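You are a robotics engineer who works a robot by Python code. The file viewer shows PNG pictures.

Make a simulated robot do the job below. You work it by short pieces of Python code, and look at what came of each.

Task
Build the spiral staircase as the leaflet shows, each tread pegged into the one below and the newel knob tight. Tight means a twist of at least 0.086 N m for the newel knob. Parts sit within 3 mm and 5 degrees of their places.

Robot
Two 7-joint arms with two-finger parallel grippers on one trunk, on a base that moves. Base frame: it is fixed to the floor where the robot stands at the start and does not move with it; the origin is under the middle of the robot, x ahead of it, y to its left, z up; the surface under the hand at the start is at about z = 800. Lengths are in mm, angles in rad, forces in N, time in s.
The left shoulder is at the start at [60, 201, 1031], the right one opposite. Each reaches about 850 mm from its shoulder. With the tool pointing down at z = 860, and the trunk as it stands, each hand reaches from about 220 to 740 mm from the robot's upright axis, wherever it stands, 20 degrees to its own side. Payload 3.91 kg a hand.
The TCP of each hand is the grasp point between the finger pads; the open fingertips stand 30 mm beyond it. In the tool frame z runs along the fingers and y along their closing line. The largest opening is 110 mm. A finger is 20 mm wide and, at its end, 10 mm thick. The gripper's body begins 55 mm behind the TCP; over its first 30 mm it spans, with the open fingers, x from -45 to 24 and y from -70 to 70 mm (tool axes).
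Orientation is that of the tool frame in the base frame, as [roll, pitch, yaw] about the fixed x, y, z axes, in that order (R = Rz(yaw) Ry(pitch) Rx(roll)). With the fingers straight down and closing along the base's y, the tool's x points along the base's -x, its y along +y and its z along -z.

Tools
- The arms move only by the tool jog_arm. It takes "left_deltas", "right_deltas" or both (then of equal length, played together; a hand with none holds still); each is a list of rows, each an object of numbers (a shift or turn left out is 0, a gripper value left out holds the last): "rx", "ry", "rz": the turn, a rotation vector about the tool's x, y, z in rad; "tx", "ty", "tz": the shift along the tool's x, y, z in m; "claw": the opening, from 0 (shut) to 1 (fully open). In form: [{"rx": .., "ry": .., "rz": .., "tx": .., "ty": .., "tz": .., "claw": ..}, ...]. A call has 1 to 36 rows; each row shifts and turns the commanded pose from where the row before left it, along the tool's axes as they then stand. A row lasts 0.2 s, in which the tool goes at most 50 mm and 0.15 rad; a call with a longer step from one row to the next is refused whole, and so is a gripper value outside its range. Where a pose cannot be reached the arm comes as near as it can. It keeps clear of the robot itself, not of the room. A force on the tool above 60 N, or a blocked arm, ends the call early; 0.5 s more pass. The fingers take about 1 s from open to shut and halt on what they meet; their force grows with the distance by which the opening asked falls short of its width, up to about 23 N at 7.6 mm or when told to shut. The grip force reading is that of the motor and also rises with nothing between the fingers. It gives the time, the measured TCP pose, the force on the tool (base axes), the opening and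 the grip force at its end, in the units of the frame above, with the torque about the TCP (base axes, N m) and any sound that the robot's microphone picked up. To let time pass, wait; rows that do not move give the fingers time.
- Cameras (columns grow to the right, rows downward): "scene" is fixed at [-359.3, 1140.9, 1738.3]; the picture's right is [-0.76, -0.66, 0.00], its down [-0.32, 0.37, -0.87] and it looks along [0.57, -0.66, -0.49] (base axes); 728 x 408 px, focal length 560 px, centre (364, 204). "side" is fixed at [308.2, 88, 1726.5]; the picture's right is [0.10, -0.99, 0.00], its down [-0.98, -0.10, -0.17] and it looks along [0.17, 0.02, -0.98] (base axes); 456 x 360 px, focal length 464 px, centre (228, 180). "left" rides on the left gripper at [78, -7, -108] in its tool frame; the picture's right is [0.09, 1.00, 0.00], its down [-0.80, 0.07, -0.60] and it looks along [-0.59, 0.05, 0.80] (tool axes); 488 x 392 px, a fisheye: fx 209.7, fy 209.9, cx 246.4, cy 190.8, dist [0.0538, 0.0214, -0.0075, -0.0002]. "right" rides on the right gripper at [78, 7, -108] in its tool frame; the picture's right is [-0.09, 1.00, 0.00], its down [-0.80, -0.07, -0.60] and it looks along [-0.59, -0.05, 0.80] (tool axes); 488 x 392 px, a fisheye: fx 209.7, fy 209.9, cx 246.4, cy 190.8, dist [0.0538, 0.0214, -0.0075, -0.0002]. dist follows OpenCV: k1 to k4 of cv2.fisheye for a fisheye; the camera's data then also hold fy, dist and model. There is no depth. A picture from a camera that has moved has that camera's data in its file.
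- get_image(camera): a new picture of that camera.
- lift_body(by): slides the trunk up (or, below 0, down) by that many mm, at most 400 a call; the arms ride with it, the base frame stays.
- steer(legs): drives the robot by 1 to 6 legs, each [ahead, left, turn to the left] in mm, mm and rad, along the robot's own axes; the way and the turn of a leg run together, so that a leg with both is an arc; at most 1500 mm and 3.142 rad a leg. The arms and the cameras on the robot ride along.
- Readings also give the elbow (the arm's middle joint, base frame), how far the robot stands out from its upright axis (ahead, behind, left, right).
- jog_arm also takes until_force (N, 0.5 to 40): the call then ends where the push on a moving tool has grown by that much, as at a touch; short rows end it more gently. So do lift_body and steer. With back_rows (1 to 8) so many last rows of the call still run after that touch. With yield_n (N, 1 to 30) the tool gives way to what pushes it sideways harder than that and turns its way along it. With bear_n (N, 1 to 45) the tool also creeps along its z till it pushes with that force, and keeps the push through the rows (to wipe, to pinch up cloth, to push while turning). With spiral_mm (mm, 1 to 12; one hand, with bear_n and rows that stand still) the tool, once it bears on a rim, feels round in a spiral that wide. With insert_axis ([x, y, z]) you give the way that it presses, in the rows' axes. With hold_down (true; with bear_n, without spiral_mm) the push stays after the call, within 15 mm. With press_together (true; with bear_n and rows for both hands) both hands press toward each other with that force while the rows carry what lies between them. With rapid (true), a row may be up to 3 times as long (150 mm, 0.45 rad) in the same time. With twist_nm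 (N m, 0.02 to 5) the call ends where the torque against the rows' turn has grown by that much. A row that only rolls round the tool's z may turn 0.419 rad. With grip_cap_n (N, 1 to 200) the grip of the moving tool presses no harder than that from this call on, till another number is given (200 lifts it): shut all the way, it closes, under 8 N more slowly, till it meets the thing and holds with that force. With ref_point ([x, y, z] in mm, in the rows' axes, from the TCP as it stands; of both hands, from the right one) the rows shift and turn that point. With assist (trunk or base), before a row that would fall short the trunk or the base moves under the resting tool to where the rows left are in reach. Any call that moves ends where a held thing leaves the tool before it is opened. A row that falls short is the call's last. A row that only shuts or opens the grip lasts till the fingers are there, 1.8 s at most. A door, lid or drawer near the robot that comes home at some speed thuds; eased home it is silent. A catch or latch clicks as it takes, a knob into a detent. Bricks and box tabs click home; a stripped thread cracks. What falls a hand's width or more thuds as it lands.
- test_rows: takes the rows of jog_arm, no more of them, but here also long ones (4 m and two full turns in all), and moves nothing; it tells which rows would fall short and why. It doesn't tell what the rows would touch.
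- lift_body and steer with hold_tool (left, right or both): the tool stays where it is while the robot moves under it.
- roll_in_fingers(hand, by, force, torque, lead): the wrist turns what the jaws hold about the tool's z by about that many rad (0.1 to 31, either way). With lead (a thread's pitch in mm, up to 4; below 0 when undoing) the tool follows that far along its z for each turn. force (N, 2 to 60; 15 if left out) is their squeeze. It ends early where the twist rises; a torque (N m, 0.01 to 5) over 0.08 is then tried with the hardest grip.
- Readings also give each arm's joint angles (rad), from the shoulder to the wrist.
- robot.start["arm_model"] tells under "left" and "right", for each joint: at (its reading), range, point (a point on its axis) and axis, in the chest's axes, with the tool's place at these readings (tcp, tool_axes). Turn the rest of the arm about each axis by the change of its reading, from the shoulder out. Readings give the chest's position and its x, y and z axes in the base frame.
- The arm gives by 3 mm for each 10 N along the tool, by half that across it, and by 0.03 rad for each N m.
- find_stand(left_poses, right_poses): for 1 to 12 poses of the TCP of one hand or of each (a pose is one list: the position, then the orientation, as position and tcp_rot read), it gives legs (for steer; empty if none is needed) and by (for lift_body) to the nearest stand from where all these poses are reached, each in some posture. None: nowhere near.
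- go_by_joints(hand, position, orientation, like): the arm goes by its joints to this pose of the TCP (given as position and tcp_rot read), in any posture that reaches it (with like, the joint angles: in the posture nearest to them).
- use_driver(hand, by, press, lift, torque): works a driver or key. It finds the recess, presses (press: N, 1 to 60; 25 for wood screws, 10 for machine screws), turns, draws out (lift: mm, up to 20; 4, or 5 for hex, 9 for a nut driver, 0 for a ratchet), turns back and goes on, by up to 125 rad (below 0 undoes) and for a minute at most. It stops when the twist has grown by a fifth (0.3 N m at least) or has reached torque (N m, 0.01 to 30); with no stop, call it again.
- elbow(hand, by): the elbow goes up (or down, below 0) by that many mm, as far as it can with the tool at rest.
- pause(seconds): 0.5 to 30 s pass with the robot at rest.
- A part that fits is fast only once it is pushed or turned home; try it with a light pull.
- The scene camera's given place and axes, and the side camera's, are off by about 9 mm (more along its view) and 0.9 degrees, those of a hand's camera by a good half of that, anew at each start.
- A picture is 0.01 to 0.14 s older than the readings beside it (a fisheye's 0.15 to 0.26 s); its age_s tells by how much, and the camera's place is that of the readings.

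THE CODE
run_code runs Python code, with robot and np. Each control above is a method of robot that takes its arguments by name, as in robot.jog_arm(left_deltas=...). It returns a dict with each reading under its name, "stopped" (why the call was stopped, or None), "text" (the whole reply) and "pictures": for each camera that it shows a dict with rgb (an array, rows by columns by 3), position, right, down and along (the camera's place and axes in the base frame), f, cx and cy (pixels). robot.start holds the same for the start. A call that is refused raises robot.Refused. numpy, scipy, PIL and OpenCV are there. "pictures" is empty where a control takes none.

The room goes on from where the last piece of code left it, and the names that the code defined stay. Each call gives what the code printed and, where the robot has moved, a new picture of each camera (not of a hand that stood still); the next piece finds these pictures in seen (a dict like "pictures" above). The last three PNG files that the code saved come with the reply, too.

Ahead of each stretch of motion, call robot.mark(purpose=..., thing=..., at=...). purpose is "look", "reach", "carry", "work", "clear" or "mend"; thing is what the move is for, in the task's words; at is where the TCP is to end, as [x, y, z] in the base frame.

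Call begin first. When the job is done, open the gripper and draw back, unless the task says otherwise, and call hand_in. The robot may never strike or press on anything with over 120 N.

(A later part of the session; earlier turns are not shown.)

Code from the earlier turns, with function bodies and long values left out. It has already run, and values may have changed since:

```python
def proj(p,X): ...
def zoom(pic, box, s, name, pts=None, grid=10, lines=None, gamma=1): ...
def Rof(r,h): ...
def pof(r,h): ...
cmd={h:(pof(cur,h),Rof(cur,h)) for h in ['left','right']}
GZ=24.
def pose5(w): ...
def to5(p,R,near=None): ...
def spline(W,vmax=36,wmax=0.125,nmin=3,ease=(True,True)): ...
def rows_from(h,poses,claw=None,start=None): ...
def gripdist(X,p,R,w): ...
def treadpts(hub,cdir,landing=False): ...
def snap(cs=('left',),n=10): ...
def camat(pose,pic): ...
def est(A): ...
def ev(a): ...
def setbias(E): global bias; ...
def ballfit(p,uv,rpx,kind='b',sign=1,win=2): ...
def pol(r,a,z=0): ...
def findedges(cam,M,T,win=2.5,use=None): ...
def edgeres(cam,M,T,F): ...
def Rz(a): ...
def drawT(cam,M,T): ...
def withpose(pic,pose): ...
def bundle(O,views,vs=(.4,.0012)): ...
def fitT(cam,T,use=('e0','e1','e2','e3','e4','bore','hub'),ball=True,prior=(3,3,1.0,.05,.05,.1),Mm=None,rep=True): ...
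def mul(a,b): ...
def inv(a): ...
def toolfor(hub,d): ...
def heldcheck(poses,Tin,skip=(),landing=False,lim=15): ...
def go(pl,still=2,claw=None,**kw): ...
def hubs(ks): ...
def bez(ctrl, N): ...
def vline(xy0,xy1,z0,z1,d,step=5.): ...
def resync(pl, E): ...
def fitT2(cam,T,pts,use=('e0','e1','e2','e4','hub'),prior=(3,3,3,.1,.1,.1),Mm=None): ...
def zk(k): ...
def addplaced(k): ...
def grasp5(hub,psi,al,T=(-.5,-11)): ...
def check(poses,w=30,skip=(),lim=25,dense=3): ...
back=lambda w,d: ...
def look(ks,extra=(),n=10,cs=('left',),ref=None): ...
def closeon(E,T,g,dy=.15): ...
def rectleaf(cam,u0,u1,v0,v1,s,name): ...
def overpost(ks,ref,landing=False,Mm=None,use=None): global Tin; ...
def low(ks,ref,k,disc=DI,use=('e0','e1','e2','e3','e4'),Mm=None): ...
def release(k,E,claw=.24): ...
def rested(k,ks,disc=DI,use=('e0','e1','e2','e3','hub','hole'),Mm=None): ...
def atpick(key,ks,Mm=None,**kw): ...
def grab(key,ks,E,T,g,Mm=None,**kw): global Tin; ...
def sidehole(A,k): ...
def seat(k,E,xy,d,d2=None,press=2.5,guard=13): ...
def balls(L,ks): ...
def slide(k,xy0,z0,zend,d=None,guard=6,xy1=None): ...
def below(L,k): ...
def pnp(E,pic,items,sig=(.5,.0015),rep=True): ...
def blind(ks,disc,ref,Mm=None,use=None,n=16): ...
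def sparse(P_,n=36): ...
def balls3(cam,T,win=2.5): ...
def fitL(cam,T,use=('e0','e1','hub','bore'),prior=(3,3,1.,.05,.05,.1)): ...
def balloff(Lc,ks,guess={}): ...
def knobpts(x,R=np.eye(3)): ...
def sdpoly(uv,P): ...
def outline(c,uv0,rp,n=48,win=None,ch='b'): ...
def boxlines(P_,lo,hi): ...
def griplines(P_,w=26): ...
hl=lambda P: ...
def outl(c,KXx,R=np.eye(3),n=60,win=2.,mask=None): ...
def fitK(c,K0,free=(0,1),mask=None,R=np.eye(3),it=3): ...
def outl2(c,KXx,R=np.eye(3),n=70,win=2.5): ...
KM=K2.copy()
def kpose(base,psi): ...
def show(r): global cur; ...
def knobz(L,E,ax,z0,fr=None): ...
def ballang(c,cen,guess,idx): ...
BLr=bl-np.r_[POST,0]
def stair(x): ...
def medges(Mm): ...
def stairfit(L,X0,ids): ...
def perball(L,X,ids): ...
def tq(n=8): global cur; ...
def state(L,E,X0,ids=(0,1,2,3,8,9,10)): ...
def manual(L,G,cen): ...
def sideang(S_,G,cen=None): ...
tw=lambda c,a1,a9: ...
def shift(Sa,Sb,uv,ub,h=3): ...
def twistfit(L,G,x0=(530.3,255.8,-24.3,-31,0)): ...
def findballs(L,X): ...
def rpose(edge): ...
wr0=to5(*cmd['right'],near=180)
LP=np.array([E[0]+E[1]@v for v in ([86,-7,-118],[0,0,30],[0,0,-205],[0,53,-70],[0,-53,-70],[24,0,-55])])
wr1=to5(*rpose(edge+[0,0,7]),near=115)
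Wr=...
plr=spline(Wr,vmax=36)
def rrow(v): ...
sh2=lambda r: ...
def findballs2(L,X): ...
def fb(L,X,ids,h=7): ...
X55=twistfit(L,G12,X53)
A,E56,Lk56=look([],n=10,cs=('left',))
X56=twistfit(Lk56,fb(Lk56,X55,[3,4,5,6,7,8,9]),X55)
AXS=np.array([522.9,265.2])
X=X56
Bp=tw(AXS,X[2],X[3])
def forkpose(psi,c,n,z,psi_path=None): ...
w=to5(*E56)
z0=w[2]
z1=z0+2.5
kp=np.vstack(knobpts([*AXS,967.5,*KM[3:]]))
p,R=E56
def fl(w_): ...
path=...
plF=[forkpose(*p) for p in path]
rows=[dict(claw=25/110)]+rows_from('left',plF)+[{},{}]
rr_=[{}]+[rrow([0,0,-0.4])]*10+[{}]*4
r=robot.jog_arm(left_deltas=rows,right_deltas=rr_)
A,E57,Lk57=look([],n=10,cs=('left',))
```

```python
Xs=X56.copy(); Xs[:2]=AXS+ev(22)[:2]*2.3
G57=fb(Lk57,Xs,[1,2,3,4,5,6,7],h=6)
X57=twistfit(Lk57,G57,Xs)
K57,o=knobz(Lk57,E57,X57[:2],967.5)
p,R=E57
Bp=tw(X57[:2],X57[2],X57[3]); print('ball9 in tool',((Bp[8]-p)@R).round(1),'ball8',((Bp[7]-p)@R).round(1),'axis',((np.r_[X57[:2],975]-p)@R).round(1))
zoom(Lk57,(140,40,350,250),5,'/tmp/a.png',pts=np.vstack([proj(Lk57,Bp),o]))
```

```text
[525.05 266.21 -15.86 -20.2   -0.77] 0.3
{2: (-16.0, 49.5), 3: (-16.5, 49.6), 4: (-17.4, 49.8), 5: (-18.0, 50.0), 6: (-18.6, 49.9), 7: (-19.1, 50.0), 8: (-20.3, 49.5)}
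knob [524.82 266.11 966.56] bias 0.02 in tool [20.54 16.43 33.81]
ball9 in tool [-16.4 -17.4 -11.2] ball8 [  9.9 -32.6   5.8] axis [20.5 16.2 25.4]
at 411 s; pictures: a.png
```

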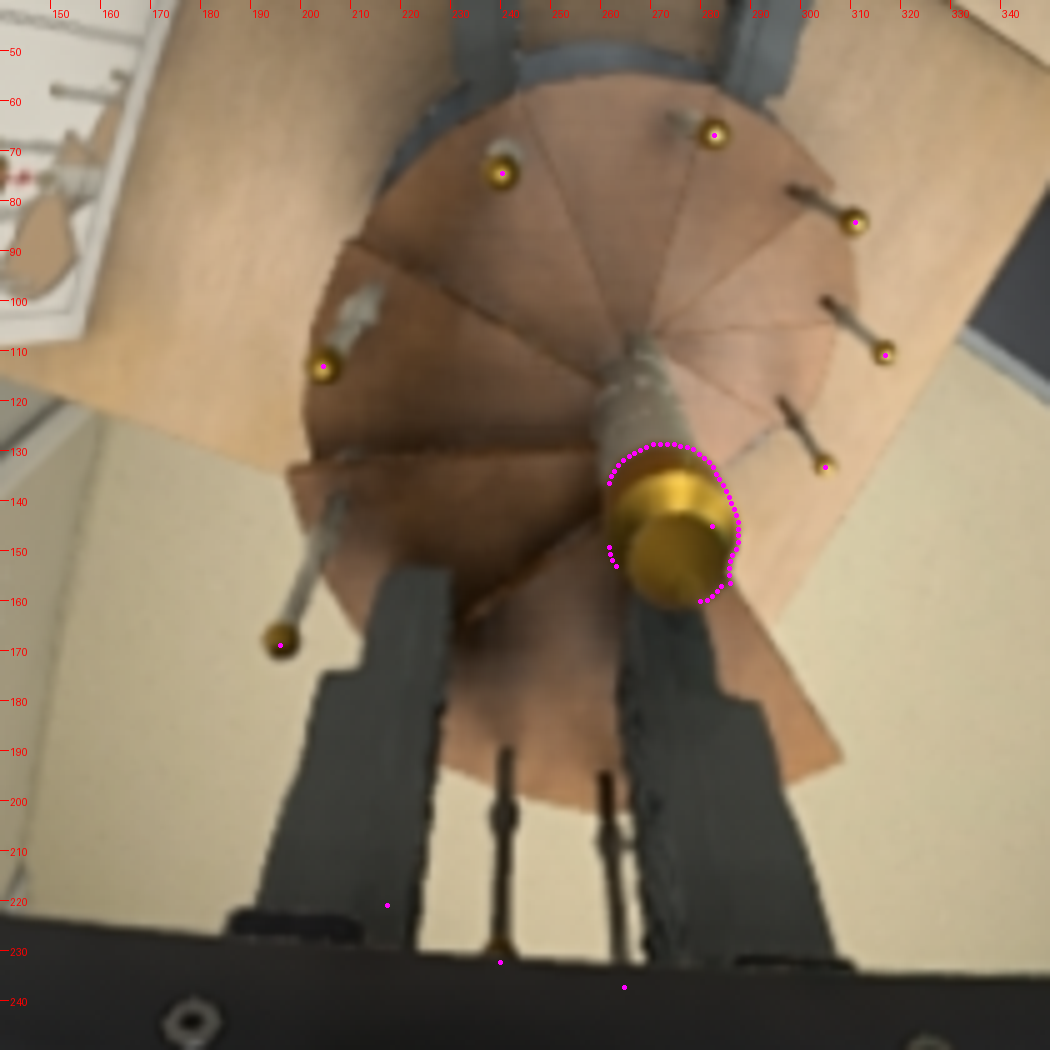

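```python
robot.mark(purpose='mend',thing='landing, dragged round by the newel knob',at=[528.5,290.5,1000.5])
rows=[dict(rz=-a,tx=b/1000,ty=c/1000) for a,b,c in [(.025,.3,-.2),(.04,.5,-.3),(.04,.5,-.3),(.025,.3,-.2),(.018,0,0),(.012,0,0),(.012,0,0)]]+[{},{},{}]
r=robot.jog_arm(left_deltas=rows,ref_point=[20.5,16.3,25]); cur=r; sh2(r)
def stat(Xs,ids=[1,2,3,4,5,6,7],name='/tmp/a.png'):
    A,E,L=look([],n=8,cs=('left',))
    G=fb(L,Xs,ids,h=6); X=twistfit(L,G,Xs); p,R=E
    Bp=tw(X[:2],X[2],X[3]); print('ball9 in tool',((Bp[8]-p)@R).round(1),'axis',((np.r_[X[:2],975]-p)@R).round(1),'psi',to5(*E)[3].round(2))
    F=np.array(cur.get('left_mean force',cur['left_wrist_force'])); print('F tool',(F@R).round(1))
    zoom(L,(140,40,350,250),5,name,pts=proj(L,Bp)); return X,E,L
X58,E58,Lk58=stat(X57)
```

```text
clock: 412.9
left_position: [530.2, 290.4, 1000.3]
left_tcp_rot: [3.138, -0.002, -1.022]
left_wrist_force: [2.2, -3.4, 1.4]
left_mean force: [2.9, -3.05, -1.23]
left_torque: [0.08, 0.0, -0.05]
left_grip_width: 25.1
left_grasp_force: 0.1
right_position: [550.9, 207.6, 842.9]
right_wrist_force: [0.3, 0.3, 29.0]
right_mean force: [0.06, 0.22, 29.2]
right_torque: [0.33, 0.45, -0.01]
stops so far: 1
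pnp [0. 0. 0.] [0. 0. 0.] res 0.0 n 0
[523.55 266.02 -15.84 -19.74  -0.92] 0.53
{2: (-15.9, 49.0), 3: (-16.5, 49.5), 4: (-17.0, 49.7), 5: (-17.8, 50.0), 6: (-18.2, 50.1), 7: (-18.8, 49.7), 8: (-20.0, 49.8)}
ball9 in tool [-13.6 -20.6 -11.8] axis [17.5 18.3 25. ] psi 301.52
F tool [ 4.1 -0.9  1.2]
at 413 s; pictures: scene, left, side, a.png
```

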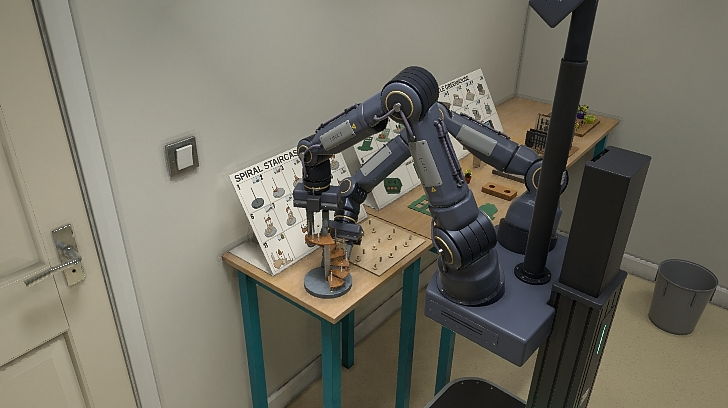

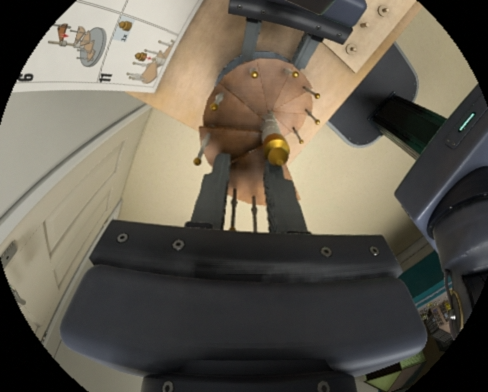

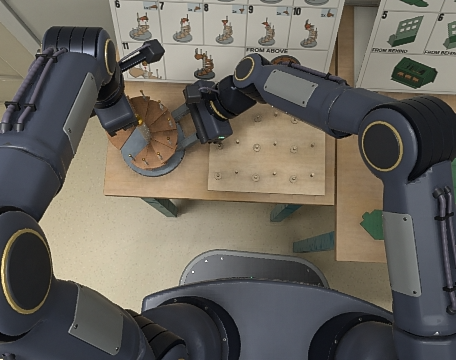

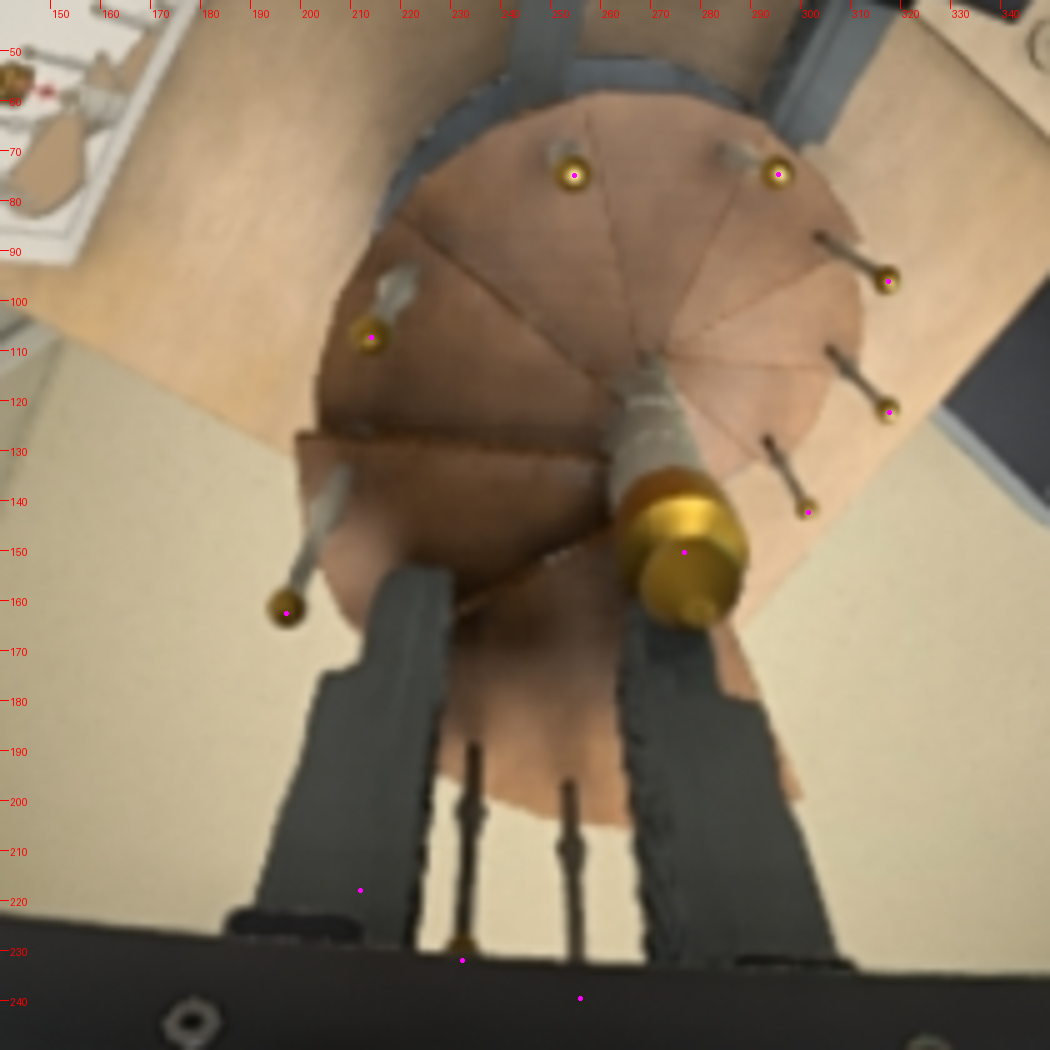

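```python
rows=[dict(rz=-.014,tx=.0003)]*4+[{},{},{}]
r=robot.jog_arm(left_deltas=rows,ref_point=[18.5,18,25]); cur=r; sh2(r)
X59,E59,Lk59=stat(X58)
```

```text
clock: 414.5
left_position: [529.7, 290.4, 1000.7]
left_tcp_rot: [-3.138, 0.001, -0.972]
left_wrist_force: [2.7, -1.7, -2.9]
left_mean force: [3.68, -3.4, -2.55]
left_torque: [-0.01, 0.02, -0.16]
left_grip_width: 24.6
left_grasp_force: 0.0
right_position: [550.8, 207.6, 842.9]
right_wrist_force: [-0.5, -1.3, 30.2]
right_mean force: [-0.3, 0.22, 29.57]
right_torque: [0.34, 0.39, -0.01]
stops so far: 1
pnp [0. 0. 0.] [0. 0. 0.] res 0.0 n 0
[522.62 266.76 -15.73 -18.95  -0.58] 0.38
{2: (-15.9, 49.6), 3: (-16.3, 49.6), 4: (-16.9, 49.8), 5: (-17.3, 50.0), 6: (-17.6, 50.1), 7: (-18.1, 49.8), 8: (-19.1, 49.8)}
ball9 in tool [-12.8 -21.5 -11. ] axis [16.9 18.8 25.5] psi 304.46
F tool [ 4.9 -1.1  2.5]
at 415 s; pictures: scene, side, a.png
```

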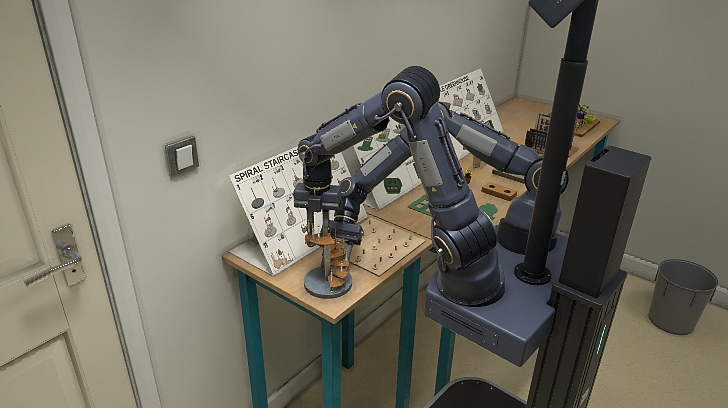

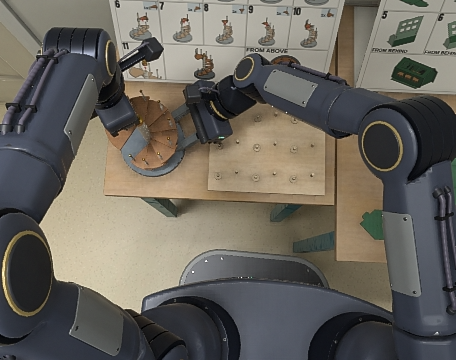

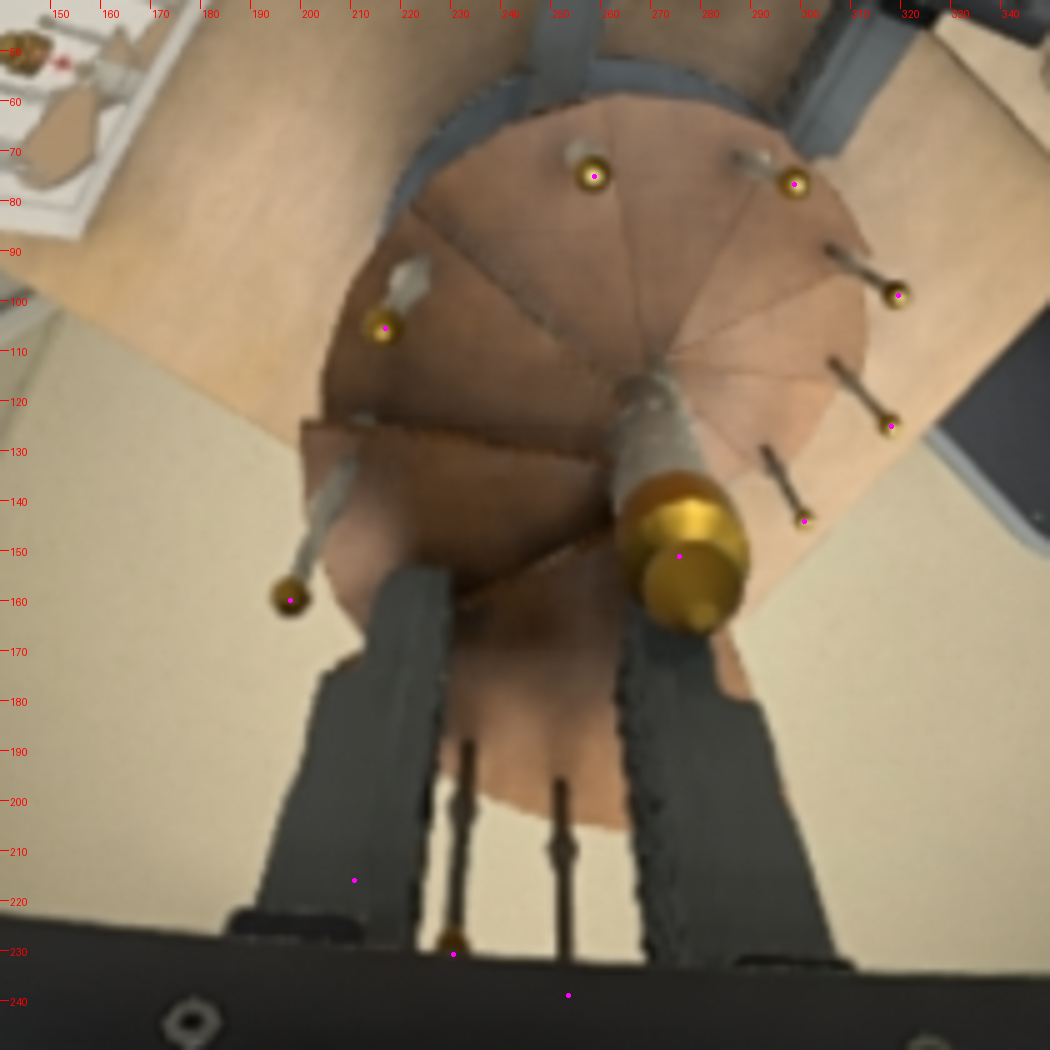

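```python
rows=[dict(rz=-.0145,tx=.00015)]*6+[{},{},{}]
r=robot.jog_arm(left_deltas=rows,ref_point=[17.5,18.5,25]); cur=r; sh2(r)
Xs=X59.copy(); Xs[3]+=3.5
X60,E60,Lk60=stat(Xs)
```

```text
clock: 416.7
left_position: [528.3, 291.3, 1001.0]
left_tcp_rot: [-3.14, 0.002, -0.892]
left_wrist_force: [2.6, -0.1, -3.3]
left_mean force: [4.01, -0.91, -2.36]
left_torque: [-0.04, 0.12, -0.48]
left_grip_width: 24.5
left_grasp_force: 0.0
right_position: [550.9, 207.7, 842.9]
right_wrist_force: [-0.1, -0.3, 29.3]
right_mean force: [-0.26, 0.22, 29.47]
right_torque: [0.32, 0.44, 0.04]
stops so far: 1
pnp [0. 0. 0.] [0. 0. 0.] res 0.0 n 0
[523.51 266.39 -15.2  -16.35   0.31] 1.24
{2: (-15.0, 49.6), 3: (-15.4, 49.9), 4: (-15.8, 49.9), 5: (-16.3, 49.9), 6: (-16.1, 49.7), 7: (-15.5, 50.5), 8: (-16.0, 49.8)}
ball9 in tool [-11.5 -22.1 -10.7] axis [16.8 19.  25.8] psi 308.94
F tool [ 3.2 -2.5  2.4]
at 417 s; pictures: scene, left, side, a.png
```

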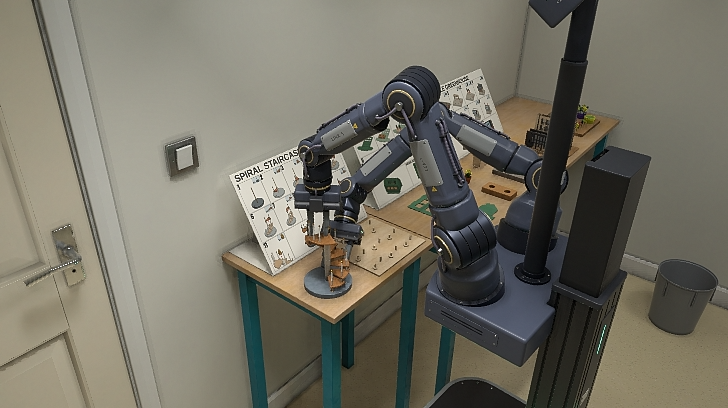

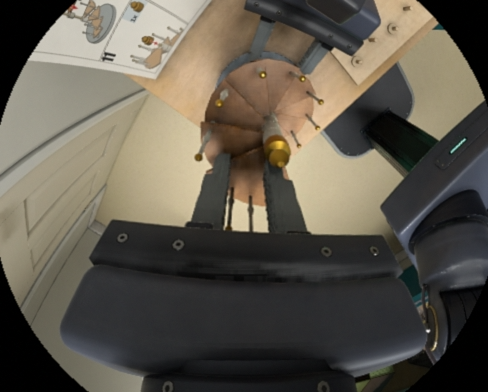

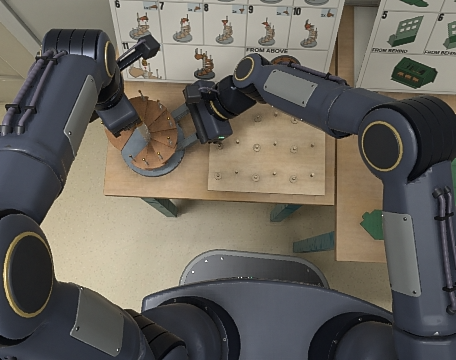

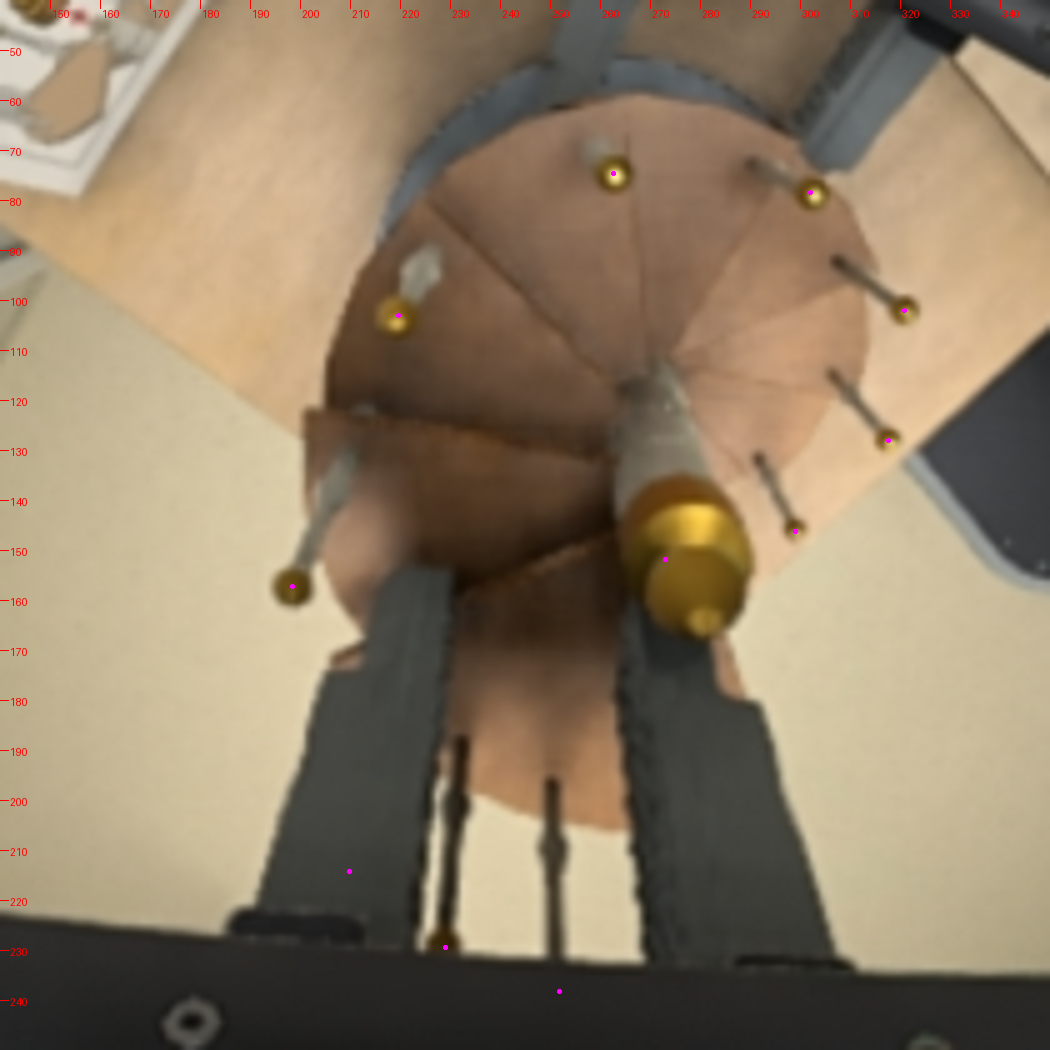

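```python
_=tq(6)
X61,E61,Lk61=stat(X60)
```

```text
Tz [-0.33 -0.27 -0.23 -0.2  -0.19 -0.18] mean [ 0.053  0.048 -0.233] F [ 2.37 -1.74 -2.39] [ 1.66 -1.54 -1.46]
pnp [0. 0. 0.] [0. 0. 0.] res 0.0 n 0
[522.69 266.65 -14.68 -14.63   0.14] 0.74
{2: (-14.5, 49.7), 3: (-14.8, 50.0), 4: (-14.8, 49.9), 5: (-15.0, 50.0), 6: (-14.6, 50.0), 7: (-14.1, 49.7), 8: (-14.9, 49.9)}
ball9 in tool [-12.5 -21.4 -10.8] axis [16.6 19.1 25.9] psi 309.41
F tool [ 2.2 -0.3  1.5]
at 421 s; pictures: scene, side, a.png
```

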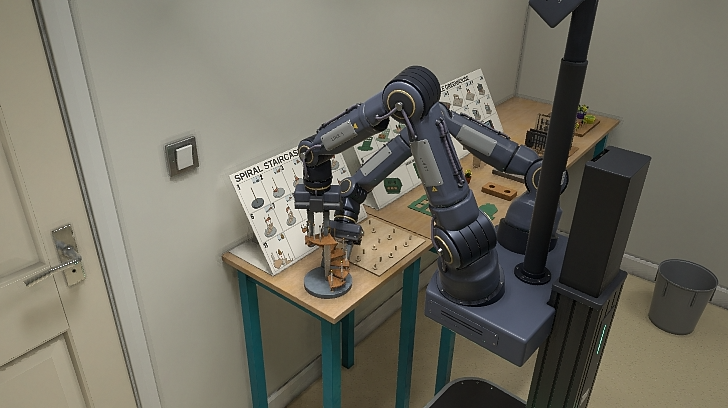

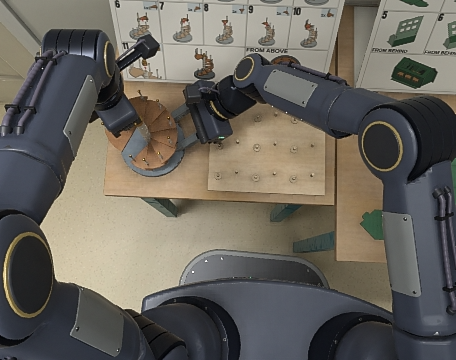

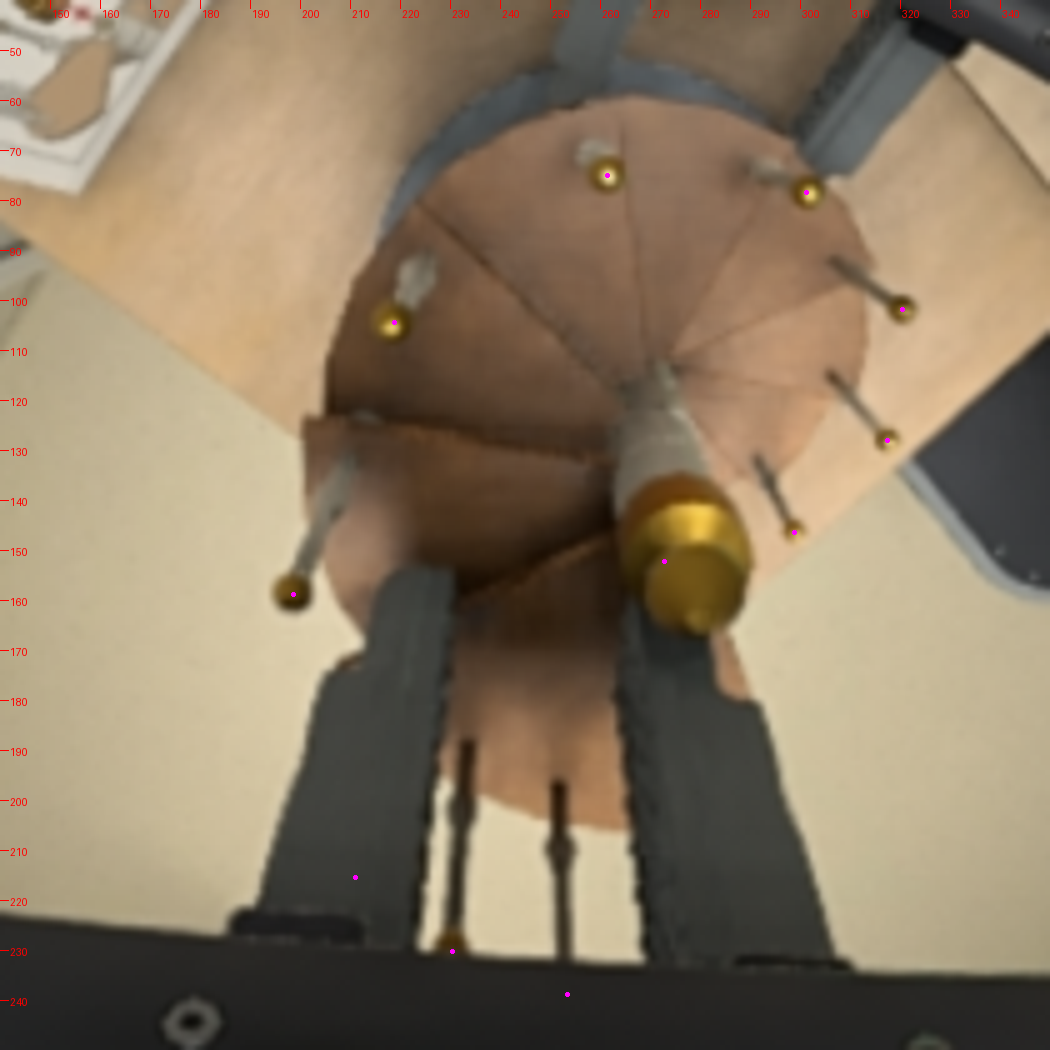

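```python
AXS=X61[:2].copy(); w=to5(*E61); zc=w[2]
d=w[:2]-AXS; c0,n0=d@ev(w[3]+90)[:2],d@ev(w[3]+180)[:2]; print(w,c0,n0)
ps=w[3]
path=[(ps+.6,c0,n0,zc),(ps+1.1,c0,n0,zc)]+[(ps+1.1,c0,n0,zc)]*4+[(ps-.3,c0,n0+.6,zc),(306,19,18.4,zc),(302,18.3,20.2,zc),(299,16,21.3,zc),(298,12,21.4,zc),(298,7.3,20.2,zc),(297.5,3.6,17,zc),(297,1.5,12.5,zc),(296,.5,7.5,zc-.3),(295,0,3,zc-.7),(294.5,0,.6,zc-1),(294.5,0,0,zc-1)]
plB=[forkpose(*p) for p in path]
Bp=tw(AXS,-14.6,-13.7); kp=np.vstack(knobpts([*AXS,967,*KM[3:]]))
for p,R in plB[6:]:
    dk=min(v.min() for v in gripdist(kp,p,R,25).values())
    print(to5(p,R).round(1),round(dk,1),[ (k,round(float(v.min())-2.6,1),int(v.argmin())+1) for k,v in gripdist(Bp,p,R,25).items() if v.min()<10])
rows=rows_from('left',plB,start=(E61[0],E61[1]))+[{},{}]
robot.mark(purpose='reach',thing='newel knob',at=plB[-1][0].round(1).tolist())
r=robot.jog_arm(left_deltas=rows); cur=r; sh2(r)
X62,E62,Lk62=stat(X61,ids=[2,3,4,5,6,7,8])
K62,o=knobz(Lk62,E62,X62[:2],967)
```

```text
[526.883 291.589 976.89  309.409   0.137] 19.067003381965133 16.606060748674043
[526.6 292.  976.9 309.1   0. ] -1.7 [('fing', -1.7, 9)]
[527.2 292.7 976.9 306.    0. ] -0.5 [('tip', 7.0, 8), ('fing', -0.8, 9)]
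[527.5 293.5 976.9 302.    0. ] 1.3 [('tip', 6.6, 8), ('fing', -0.0, 9)]
[526.4 293.  976.9 299.    0. ] 2.4 [('fing', 0.7, 9)]
[523.2 291.2 976.9 298.    0. ] 2.5 [('fing', 1.2, 9)]
[519.7 287.9 976.9 298.    0. ] 2.6 [('fing', 2.4, 9)]
[518.  283.4 976.9 297.5   0. ] 2.5 [('fing', 5.9, 9)]
[518.4 278.5 976.9 297.    0. ] 2.4 []
[519.9 273.6 976.6 296.    0. ] 3.1 []
[521.4 269.4 976.2 295.    0. ] 3.6 []
[522.4 267.2 975.9 294.5   0. ] 3.6 []
[522.7 266.7 975.9 294.5   0. ] 3.6 []
clock: 424.6
left_position: [523.8, 266.3, 998.9]
left_tcp_rot: [3.138, -0.002, -1.135]
left_wrist_force: [0.9, 0.1, -0.6]
left_mean force: [0.39, -0.08, 0.01]
left_torque: [-0.02, -0.01, -0.03]
left_grip_width: 24.8
left_grasp_force: 0.2
right_position: [550.8, 207.6, 842.9]
right_wrist_force: [0.6, 0.3, 29.3]
right_mean force: [0.3, -0.29, 29.77]
right_torque: [0.33, 0.41, -0.03]
stops so far: 1
pnp [0. 0. 0.] [0. 0. 0.] res 0.0 n 0
[523.43 267.11 -12.62 -16.23  -0.08] 4.8
{3: (-13.8, 50.0), 4: (-14.3, 50.3), 5: (-14.6, 50.3), 6: (-14.6, 50.0), 7: (-14.9, 50.0), 8: (-14.9, 49.3), 9: (-20.7, 46.4)}
ball9 in tool [-37.7 -33.5 -12.5] axis [-0.4 -0.6 24.3] psi 295.04
F tool [ 0.2 -0.3 -0. ]
knob [523.22 267.01 965.96] bias 0.17 in tool [-0.37 -0.38 33.33]
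at 425 s; pictures: scene, left, side, a.png
```

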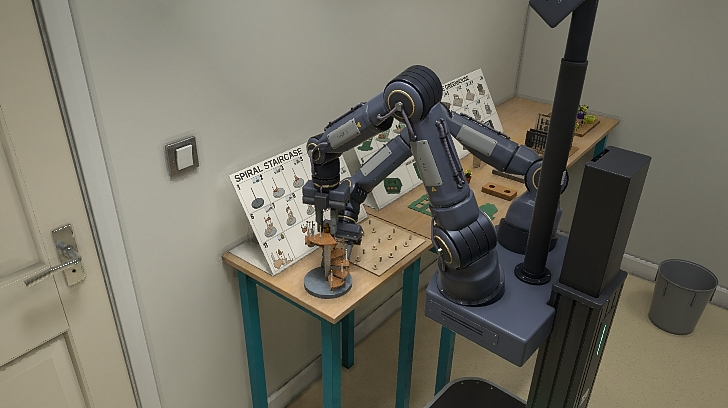

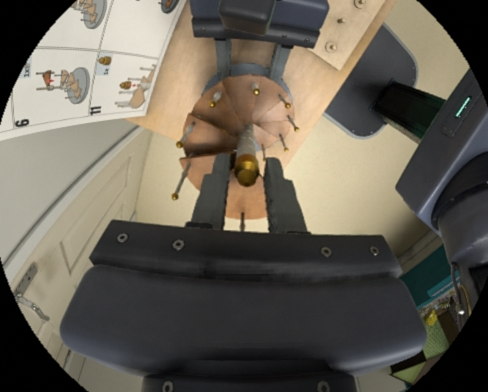

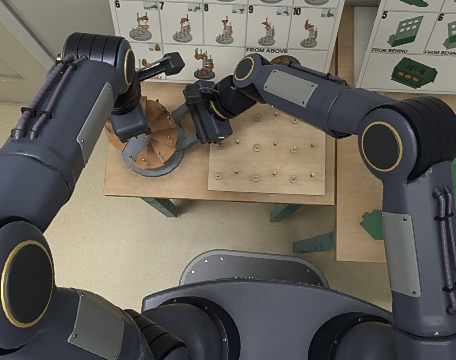

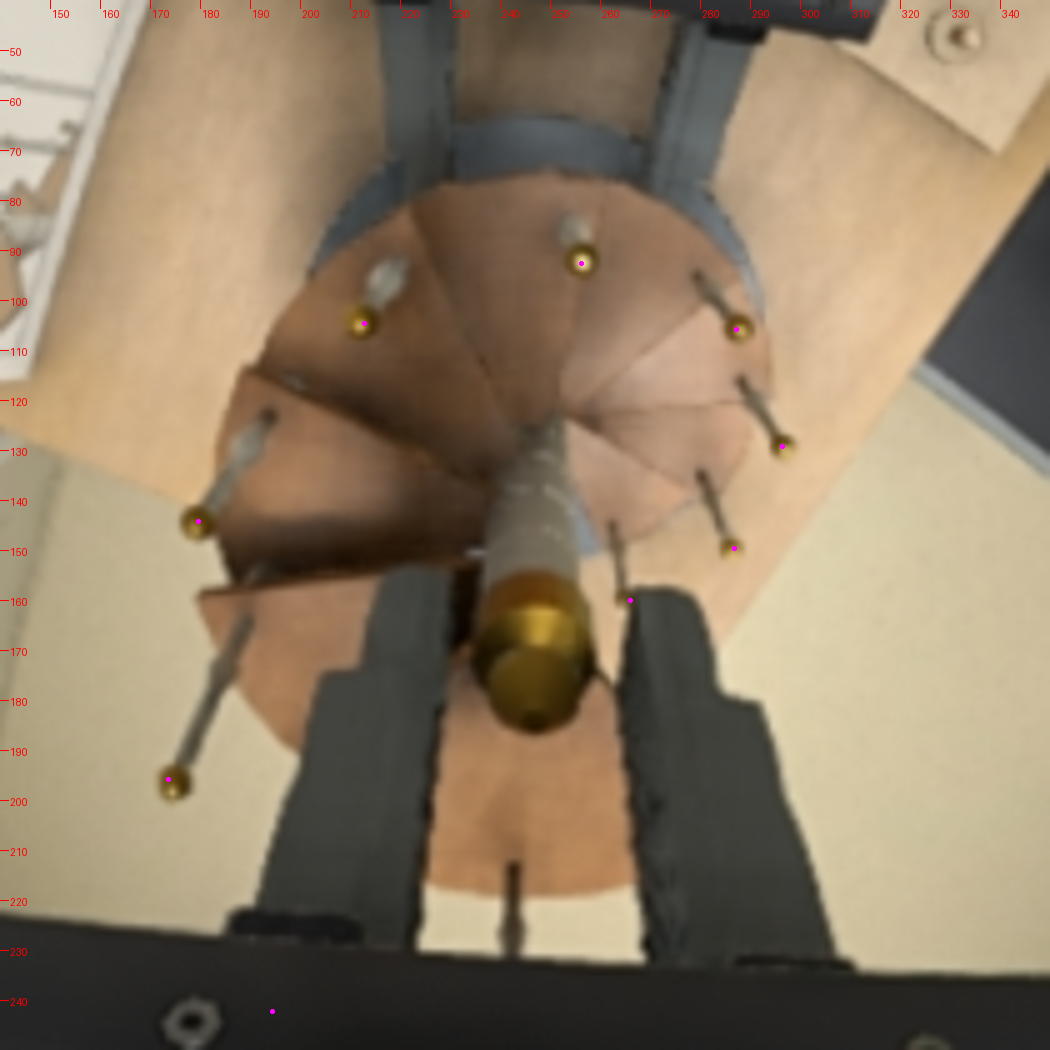

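```python
robot.mark(purpose='work',thing='newel knob',at=[524,266.6,998.9])
r=robot.jog_arm(left_deltas=[dict(ty=-.0004,tx=-.0003,claw=.12),dict(claw=0),{},{}],grip_cap_n=200); cur=r; sh2(r)
r=robot.jog_arm(left_deltas=[dict(rz=.018)]*16,twist_nm=.16); cur=r; sh2(r); print(r['stopped'])
_=tq(2); print(cur['left_grip_width'],cur['right_mean force'])
X63,E63,Lk63=stat(X61,ids=[2,3,4,5,6,7])
```

```text
clock: 426.0
left_position: [524.2, 266.3, 998.6]
left_tcp_rot: [3.14, -0.002, -1.135]
left_wrist_force: [3.1, -0.4, 0.3]
left_mean force: [3.18, -0.57, -0.02]
left_torque: [0.01, -0.05, 0.02]
left_grip_width: 16.3
left_grasp_force: 23.0
right_position: [550.9, 207.6, 842.9]
right_wrist_force: [0.1, 0.0, 29.9]
right_mean force: [0.32, 0.31, 29.79]
right_torque: [0.35, 0.37, -0.01]
stops so far: 1
clock: 427.0
left_position: [524.1, 266.5, 998.6]
left_tcp_rot: [3.141, -0.003, -1.156]
left_wrist_force: [-0.3, -1.0, 1.3]
left_torque: [0.03, 0.04, -0.05]
left_grip_width: 16.4
left_grasp_force: 22.6
right_position: [552.5, 209.2, 842.0]
right_wrist_force: [0.4, 0.0, 0.4]
right_torque: [0.03, -0.03, -0.01]
stops so far: 1
stopped in row 3 (left hand): the torque grew by the amount asked; the commanded pose is now the measured one
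stopped in row 3 (left hand): the torque grew by the amount asked; the commanded pose is now the measured one
Tz [-0.02 -0.03] mean [ 0.     0.015 -0.025] F [-0.82 -0.5   1.58] [-1.09 -0.57  1.27]
16.4 [-0.14, 0.03, 0.11]
pnp [0. 0. 0.] [0. 0. 0.] res 0.0 n 0
[523.89 266.47 -15.4  -13.53  -1.12] 0.28
{3: (-14.4, 49.9), 4: (-14.5, 49.9), 5: (-14.4, 50.1), 6: (-14.3, 50.0), 7: (-14.8, 49.8), 8: (-14.7, 49.2)}
ball9 in tool [-39.3 -30.5 -13.1] axis [ 0.1 -0.2 23.7] psi 293.78
F tool [ 0.1  1.2 -1.3]
at 428 s; pictures: scene, left, side, a.png
```

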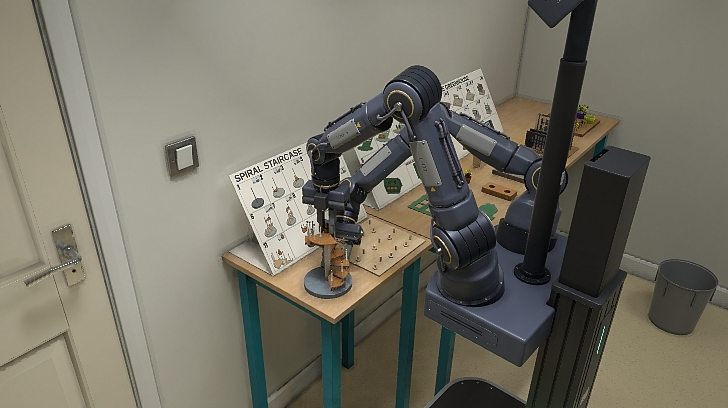

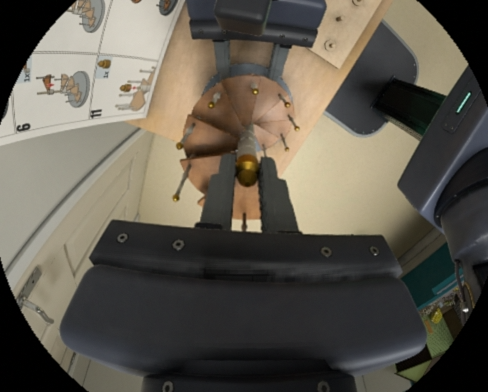

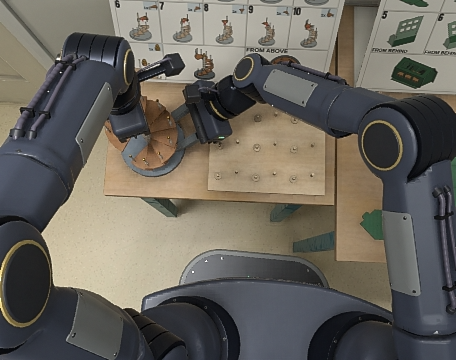

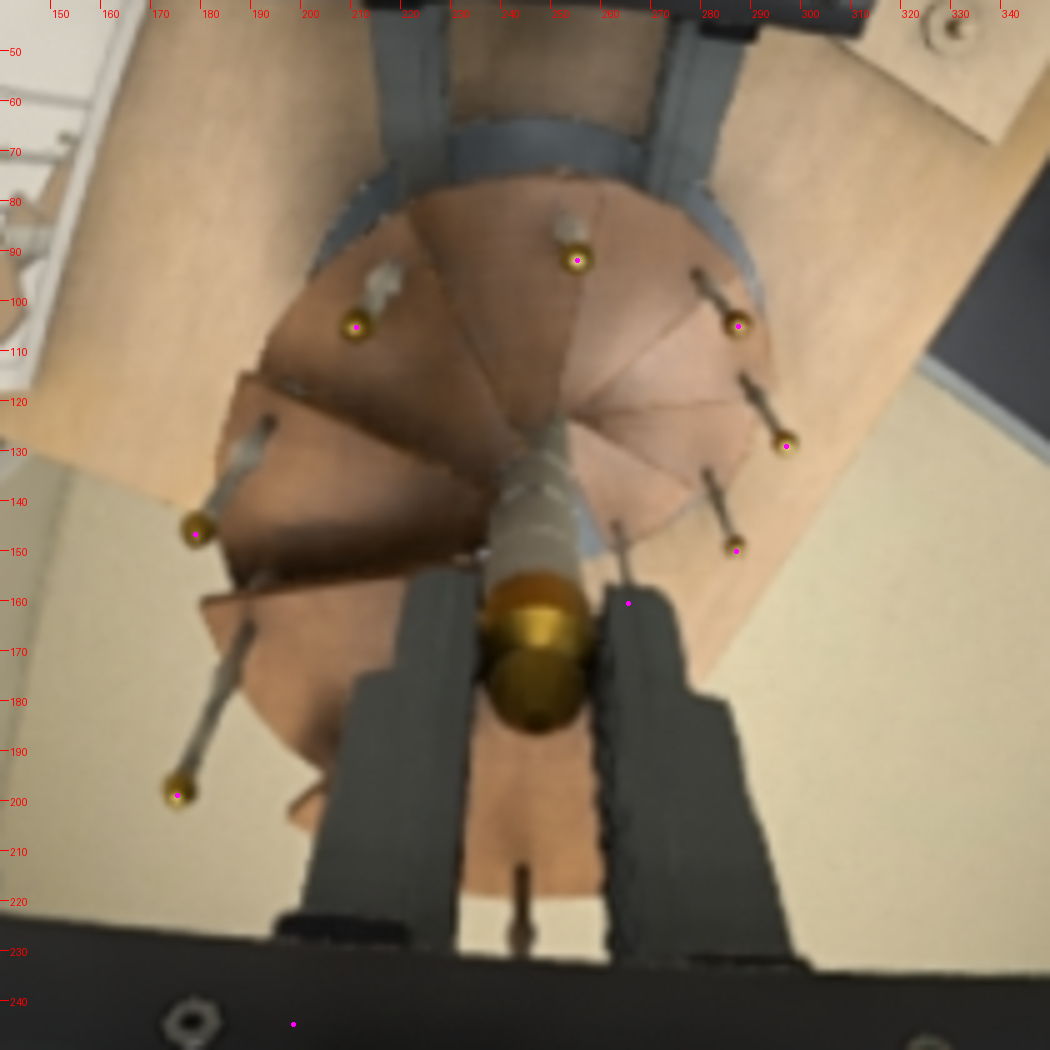

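```python
AXS=X63[:2].copy()
print(np.round(Wr,1)); print(np.round(wr0,1),np.round(wr1,1))
pr,Rr_=pof(cur,'right'),Rof(cur,'right'); w_r=to5(pr,Rr_); print(w_r.round(1))
SP=np.vstack([treadpts([*AXS,BLr[i][2]-45.5],np.degrees(np.arctan2(BLr[i][1],BLr[i][0]))-14.5+18,landing=(i==8)) for i in range(9)])
Bp=tw(AXS,-14.5,-14.5)
erv=ev(115)
def off(v,psi=None,al=None): return [*(w_r[:3]+np.array(v,float)),w_r[3] if psi is None else psi,w_r[4] if al is None else al]
WR=[off([0,0,0]),off(-erv*1+[0,0,5]),off(-erv*25+[0,0,17]),off(-erv*62+[0,0,38]),off(-erv*110+[0,0,80]),[590,75,965,115,42]]
plR=spline(WR,vmax=30)
for p,R in [(pr,Rr_)]+plR:
    D=gripdist(np.vstack([SP,Bp]),p,R,46); k=min(D,key=lambda k:D[k].min())
    print(to5(p,R).round(1),k,D[k].min().round(1))
w_l=to5(*E63); print(w_l.round(1))
WL=[[*w_l[:3],w_l[3],0],[w_l[0],w_l[1],w_l[2]+30,w_l[3],0],[w_l[0],w_l[1],w_l[2]+70,w_l[3],0],[w_l[0]-15,w_l[1]+15,w_l[2]+105,w_l[3],0],[w_l[0]-35,w_l[1]+45,w_l[2]+115,w_l[3],0]]
plL=spline(WL,vmax=20)
for p,R in plL:
    D=gripdist(Bp,p,R,34); k=min(D,key=lambda k:D[k].min()); print(to5(p,R).round(1),k,D[k].min().round(1))
n=max(len(plL),len(plR))
rowsL=rows_from('left',plL,start=(E63[0],E63[1])); rowsR=rows_from('right',plR,start=(pr,Rr_))
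rowsL=[dict(claw=34/110)]+rowsL+[{}]*(n-len(rowsL)+2); rowsR=[{}]+rowsR+[{}]*(n-len(rowsR)+2)
print(robot.test_rows(left_deltas=rowsL,right_deltas=rowsR)['text'][:700])
```

```text
[[ 440.  -230.  1109.   180.1    0.1]
 [ 490.  -130.  1085.   160.    14. ]
 [ 585.    50.   965.   122.    42. ]
 [ 572.   163.1  868.1  115.    48. ]
 [ 552.6  204.8  839.1  115.    48. ]
 [ 545.8  219.3  832.1  115.    48. ]]
[ 440.  -230.  1109.   180.1    0.1] [545.8 219.3 832.1 115.   48. ]
[544.8 225.3 826.4 115.   49.4]
[544.8 225.3 826.4 115.   49.4] fing 16.0
[546.1 222.6 830.7 115.   49.4] fing 14.7
[550.8 212.5 838.  115.   49.4] tip 18.6
[558.7 195.5 848.1 115.   49.4] tip 24.3
[568.2 175.  862.3 115.   49.4] tip 38.4
[577.1 155.8 878.4 115.   49.4] tip 55.8
[583.8 137.2 896.3 115.   48.8] tip 75.3
[587.7 119.1 915.4 115.   47.4] tip 94.8
[589.6 101.3 935.  115.   45.5] tip 115.8
[590.1  87.2 951.  115.   43.7] tip 129.3
[590.1  78.5 961.  115.   42.5] tip 137.8
[590.  75. 965. 115.  42.] tip 141.3
[523.7 266.5 974.7 293.8   0.2]
[523.7 266.5 978.2 293.8   0. ] fing 15.6
[523.6 266.5 987.1 293.8   0. ] fing 19.2
[ 523.5  266.6 1001.4  293.8    0. ] tip 21.6
[ 522.9  267.3 1019.2  293.8    0. ] tip 28.4
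[ 521.1  269.1 1036.8  293.8    0. ] tip 32.4
[ 517.4  272.9 1053.7  293.8    0. ] tip 42.3
[ 511.1  280.2 1068.6  293.8    0. ] tip 53.3
[ 502.7  291.2 1079.7  293.8    0. ] tip 62.4
[ 495.3  301.7 1085.8  293.8    0. ] tip 68.2
[ 490.6  308.7 1088.7  293.8    0. ] tip 71.1
[ 488.7  311.5 1089.7  293.8    0. ] tip 72.1
every row is in reach
at 428 s; pictures: scene, side
```

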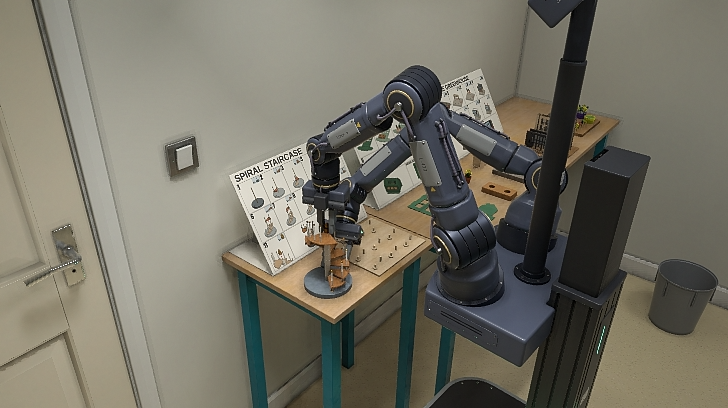

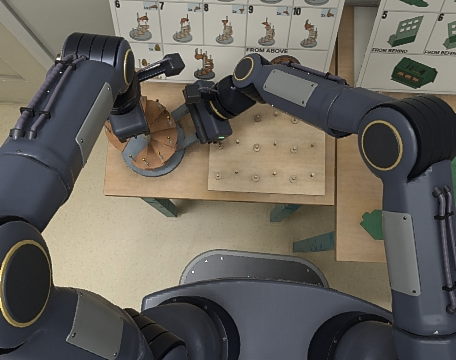

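```python
for p,R in plr[::-1][:12]: print(to5(p,R).round(1))
WR=[off([0,0,0]),off(-erv*1+[0,0,5]),[552.6,204.8,840,115,48.5],[568,166,867,115,48],[574,115,910,118,44.5],[562,45,970,126,37]]
plR=spline(WR,vmax=30)
for p,R in plR:
    D=gripdist(np.vstack([SP,Bp]),p,R,46); k=min(D,key=lambda k:D[k].min())
    print(to5(p,R).round(1),k,D[k].min().round(1), 'leaflet',min(v.min() for v in gripdist(np.array(LP),p,R,46).values()).round(0))
```

```text
[545.8 219.3 832.1 115.   48. ]
[548.5 213.5 835.2 115.   48. ]
[554.7 199.4 843.8 115.1  47.9]
[562.9 177.4 859.4 115.4  47.6]
[570.4 150.2 880.6 116.4  46.8]
[574.5 122.9 902.8 117.9  45.5]
[574.6  95.2 925.  120.4  43.6]
[570.8  67.1 946.8 123.8  40.9]
[563.8  38.9 967.9 127.9  37.8]
[554.4  10.7 988.3 132.6  34.3]
[ 543.2  -17.5 1007.9  137.7   30.5]
[ 530.8  -45.9 1026.4  143.1   26.5]
[546.1 222.1 830.9 115.   49.3] fing 14.7 leaflet 116.0
[550.6 210.3 838.3 115.   48.9] tip 19.3 leaflet 127.0
[557.9 191.3 849.8 115.   48.3] tip 26.5 leaflet 143.0
[564.9 168.4 866.5 115.4  47.6] tip 42.6 leaflet 143.0
[569.3 145.8 884.5 116.4  46.4] tip 60.5 leaflet 143.0
[570.5 123.2 903.3 118.   44.7] tip 79.4 leaflet 144.0
[569.5 100.8 922.3 120.   42.7] tip 100.8 leaflet 149.0
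[567.1  78.4 941.4 122.3  40.5] tip 122.8 leaflet 156.0
[564.5  60.6 956.6 124.2  38.7] tip 138.2 leaflet 164.0
[562.8  49.5 966.2 125.5  37.5] tip 148.7 leaflet 170.0
[562.  45. 970. 126.  37.] tip 153.0 leaflet 173.0
at 428 s; pictures: none, as the robot has not moved
```

```python
n=max(len(plL),len(plR))
rowsL=rows_from('left',plL,start=(E63[0],E63[1])); rowsR=rows_from('right',plR,start=(pr,Rr_))
rowsL=[dict(claw=34/110)]+rowsL+[{}]*(n-len(rowsL)+2); rowsR=[{}]+rowsR+[{}]*(n-len(rowsR)+2)
robot.mark(purpose='clear',thing='newel knob and staircase base',at=plL[-1][0].round(1).tolist())
r=robot.jog_arm(left_deltas=rowsL,right_deltas=rowsR); cur=r; sh2(r); print(r['stopped'])
A64=snap(('left','right','side','scene'),10)
E64=est(A64); Lk64=camat(E64,A64['left'])
Xs=X63.copy(); Xs[2]=Xs[3]=-14.5
zoom(Lk64,(170,20,330,180),6,'/tmp/a.png',pts=proj(Lk64,tw(Xs[:2],Xs[2],Xs[3])))
zoom(A64['right'],(130,40,370,240),4.5,'/tmp/b.png')
zoom(A64['scene'],(285,205,385,310),9,'/tmp/c.png')
```

```text
clock: 432.1
left_position: [489.6, 311.2, 1115.6]
left_tcp_rot: [3.14, -0.003, -1.155]
left_wrist_force: [0.0, -0.2, -0.2]
left_mean force: [0.24, -0.09, -0.04]
left_torque: [-0.01, -0.02, -0.01]
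left_grip_width: 34.1
left_grasp_force: 0.0
right_position: [570.3, 33.2, 989.8]
right_wrist_force: [0.0, 0.0, 0.4]
right_mean force: [0.02, -0.07, 0.28]
right_torque: [0.0, 0.01, -0.01]
stops so far: 1
None
at 432 s; pictures: scene, right, left, side, a.png, b.png, c.png
```

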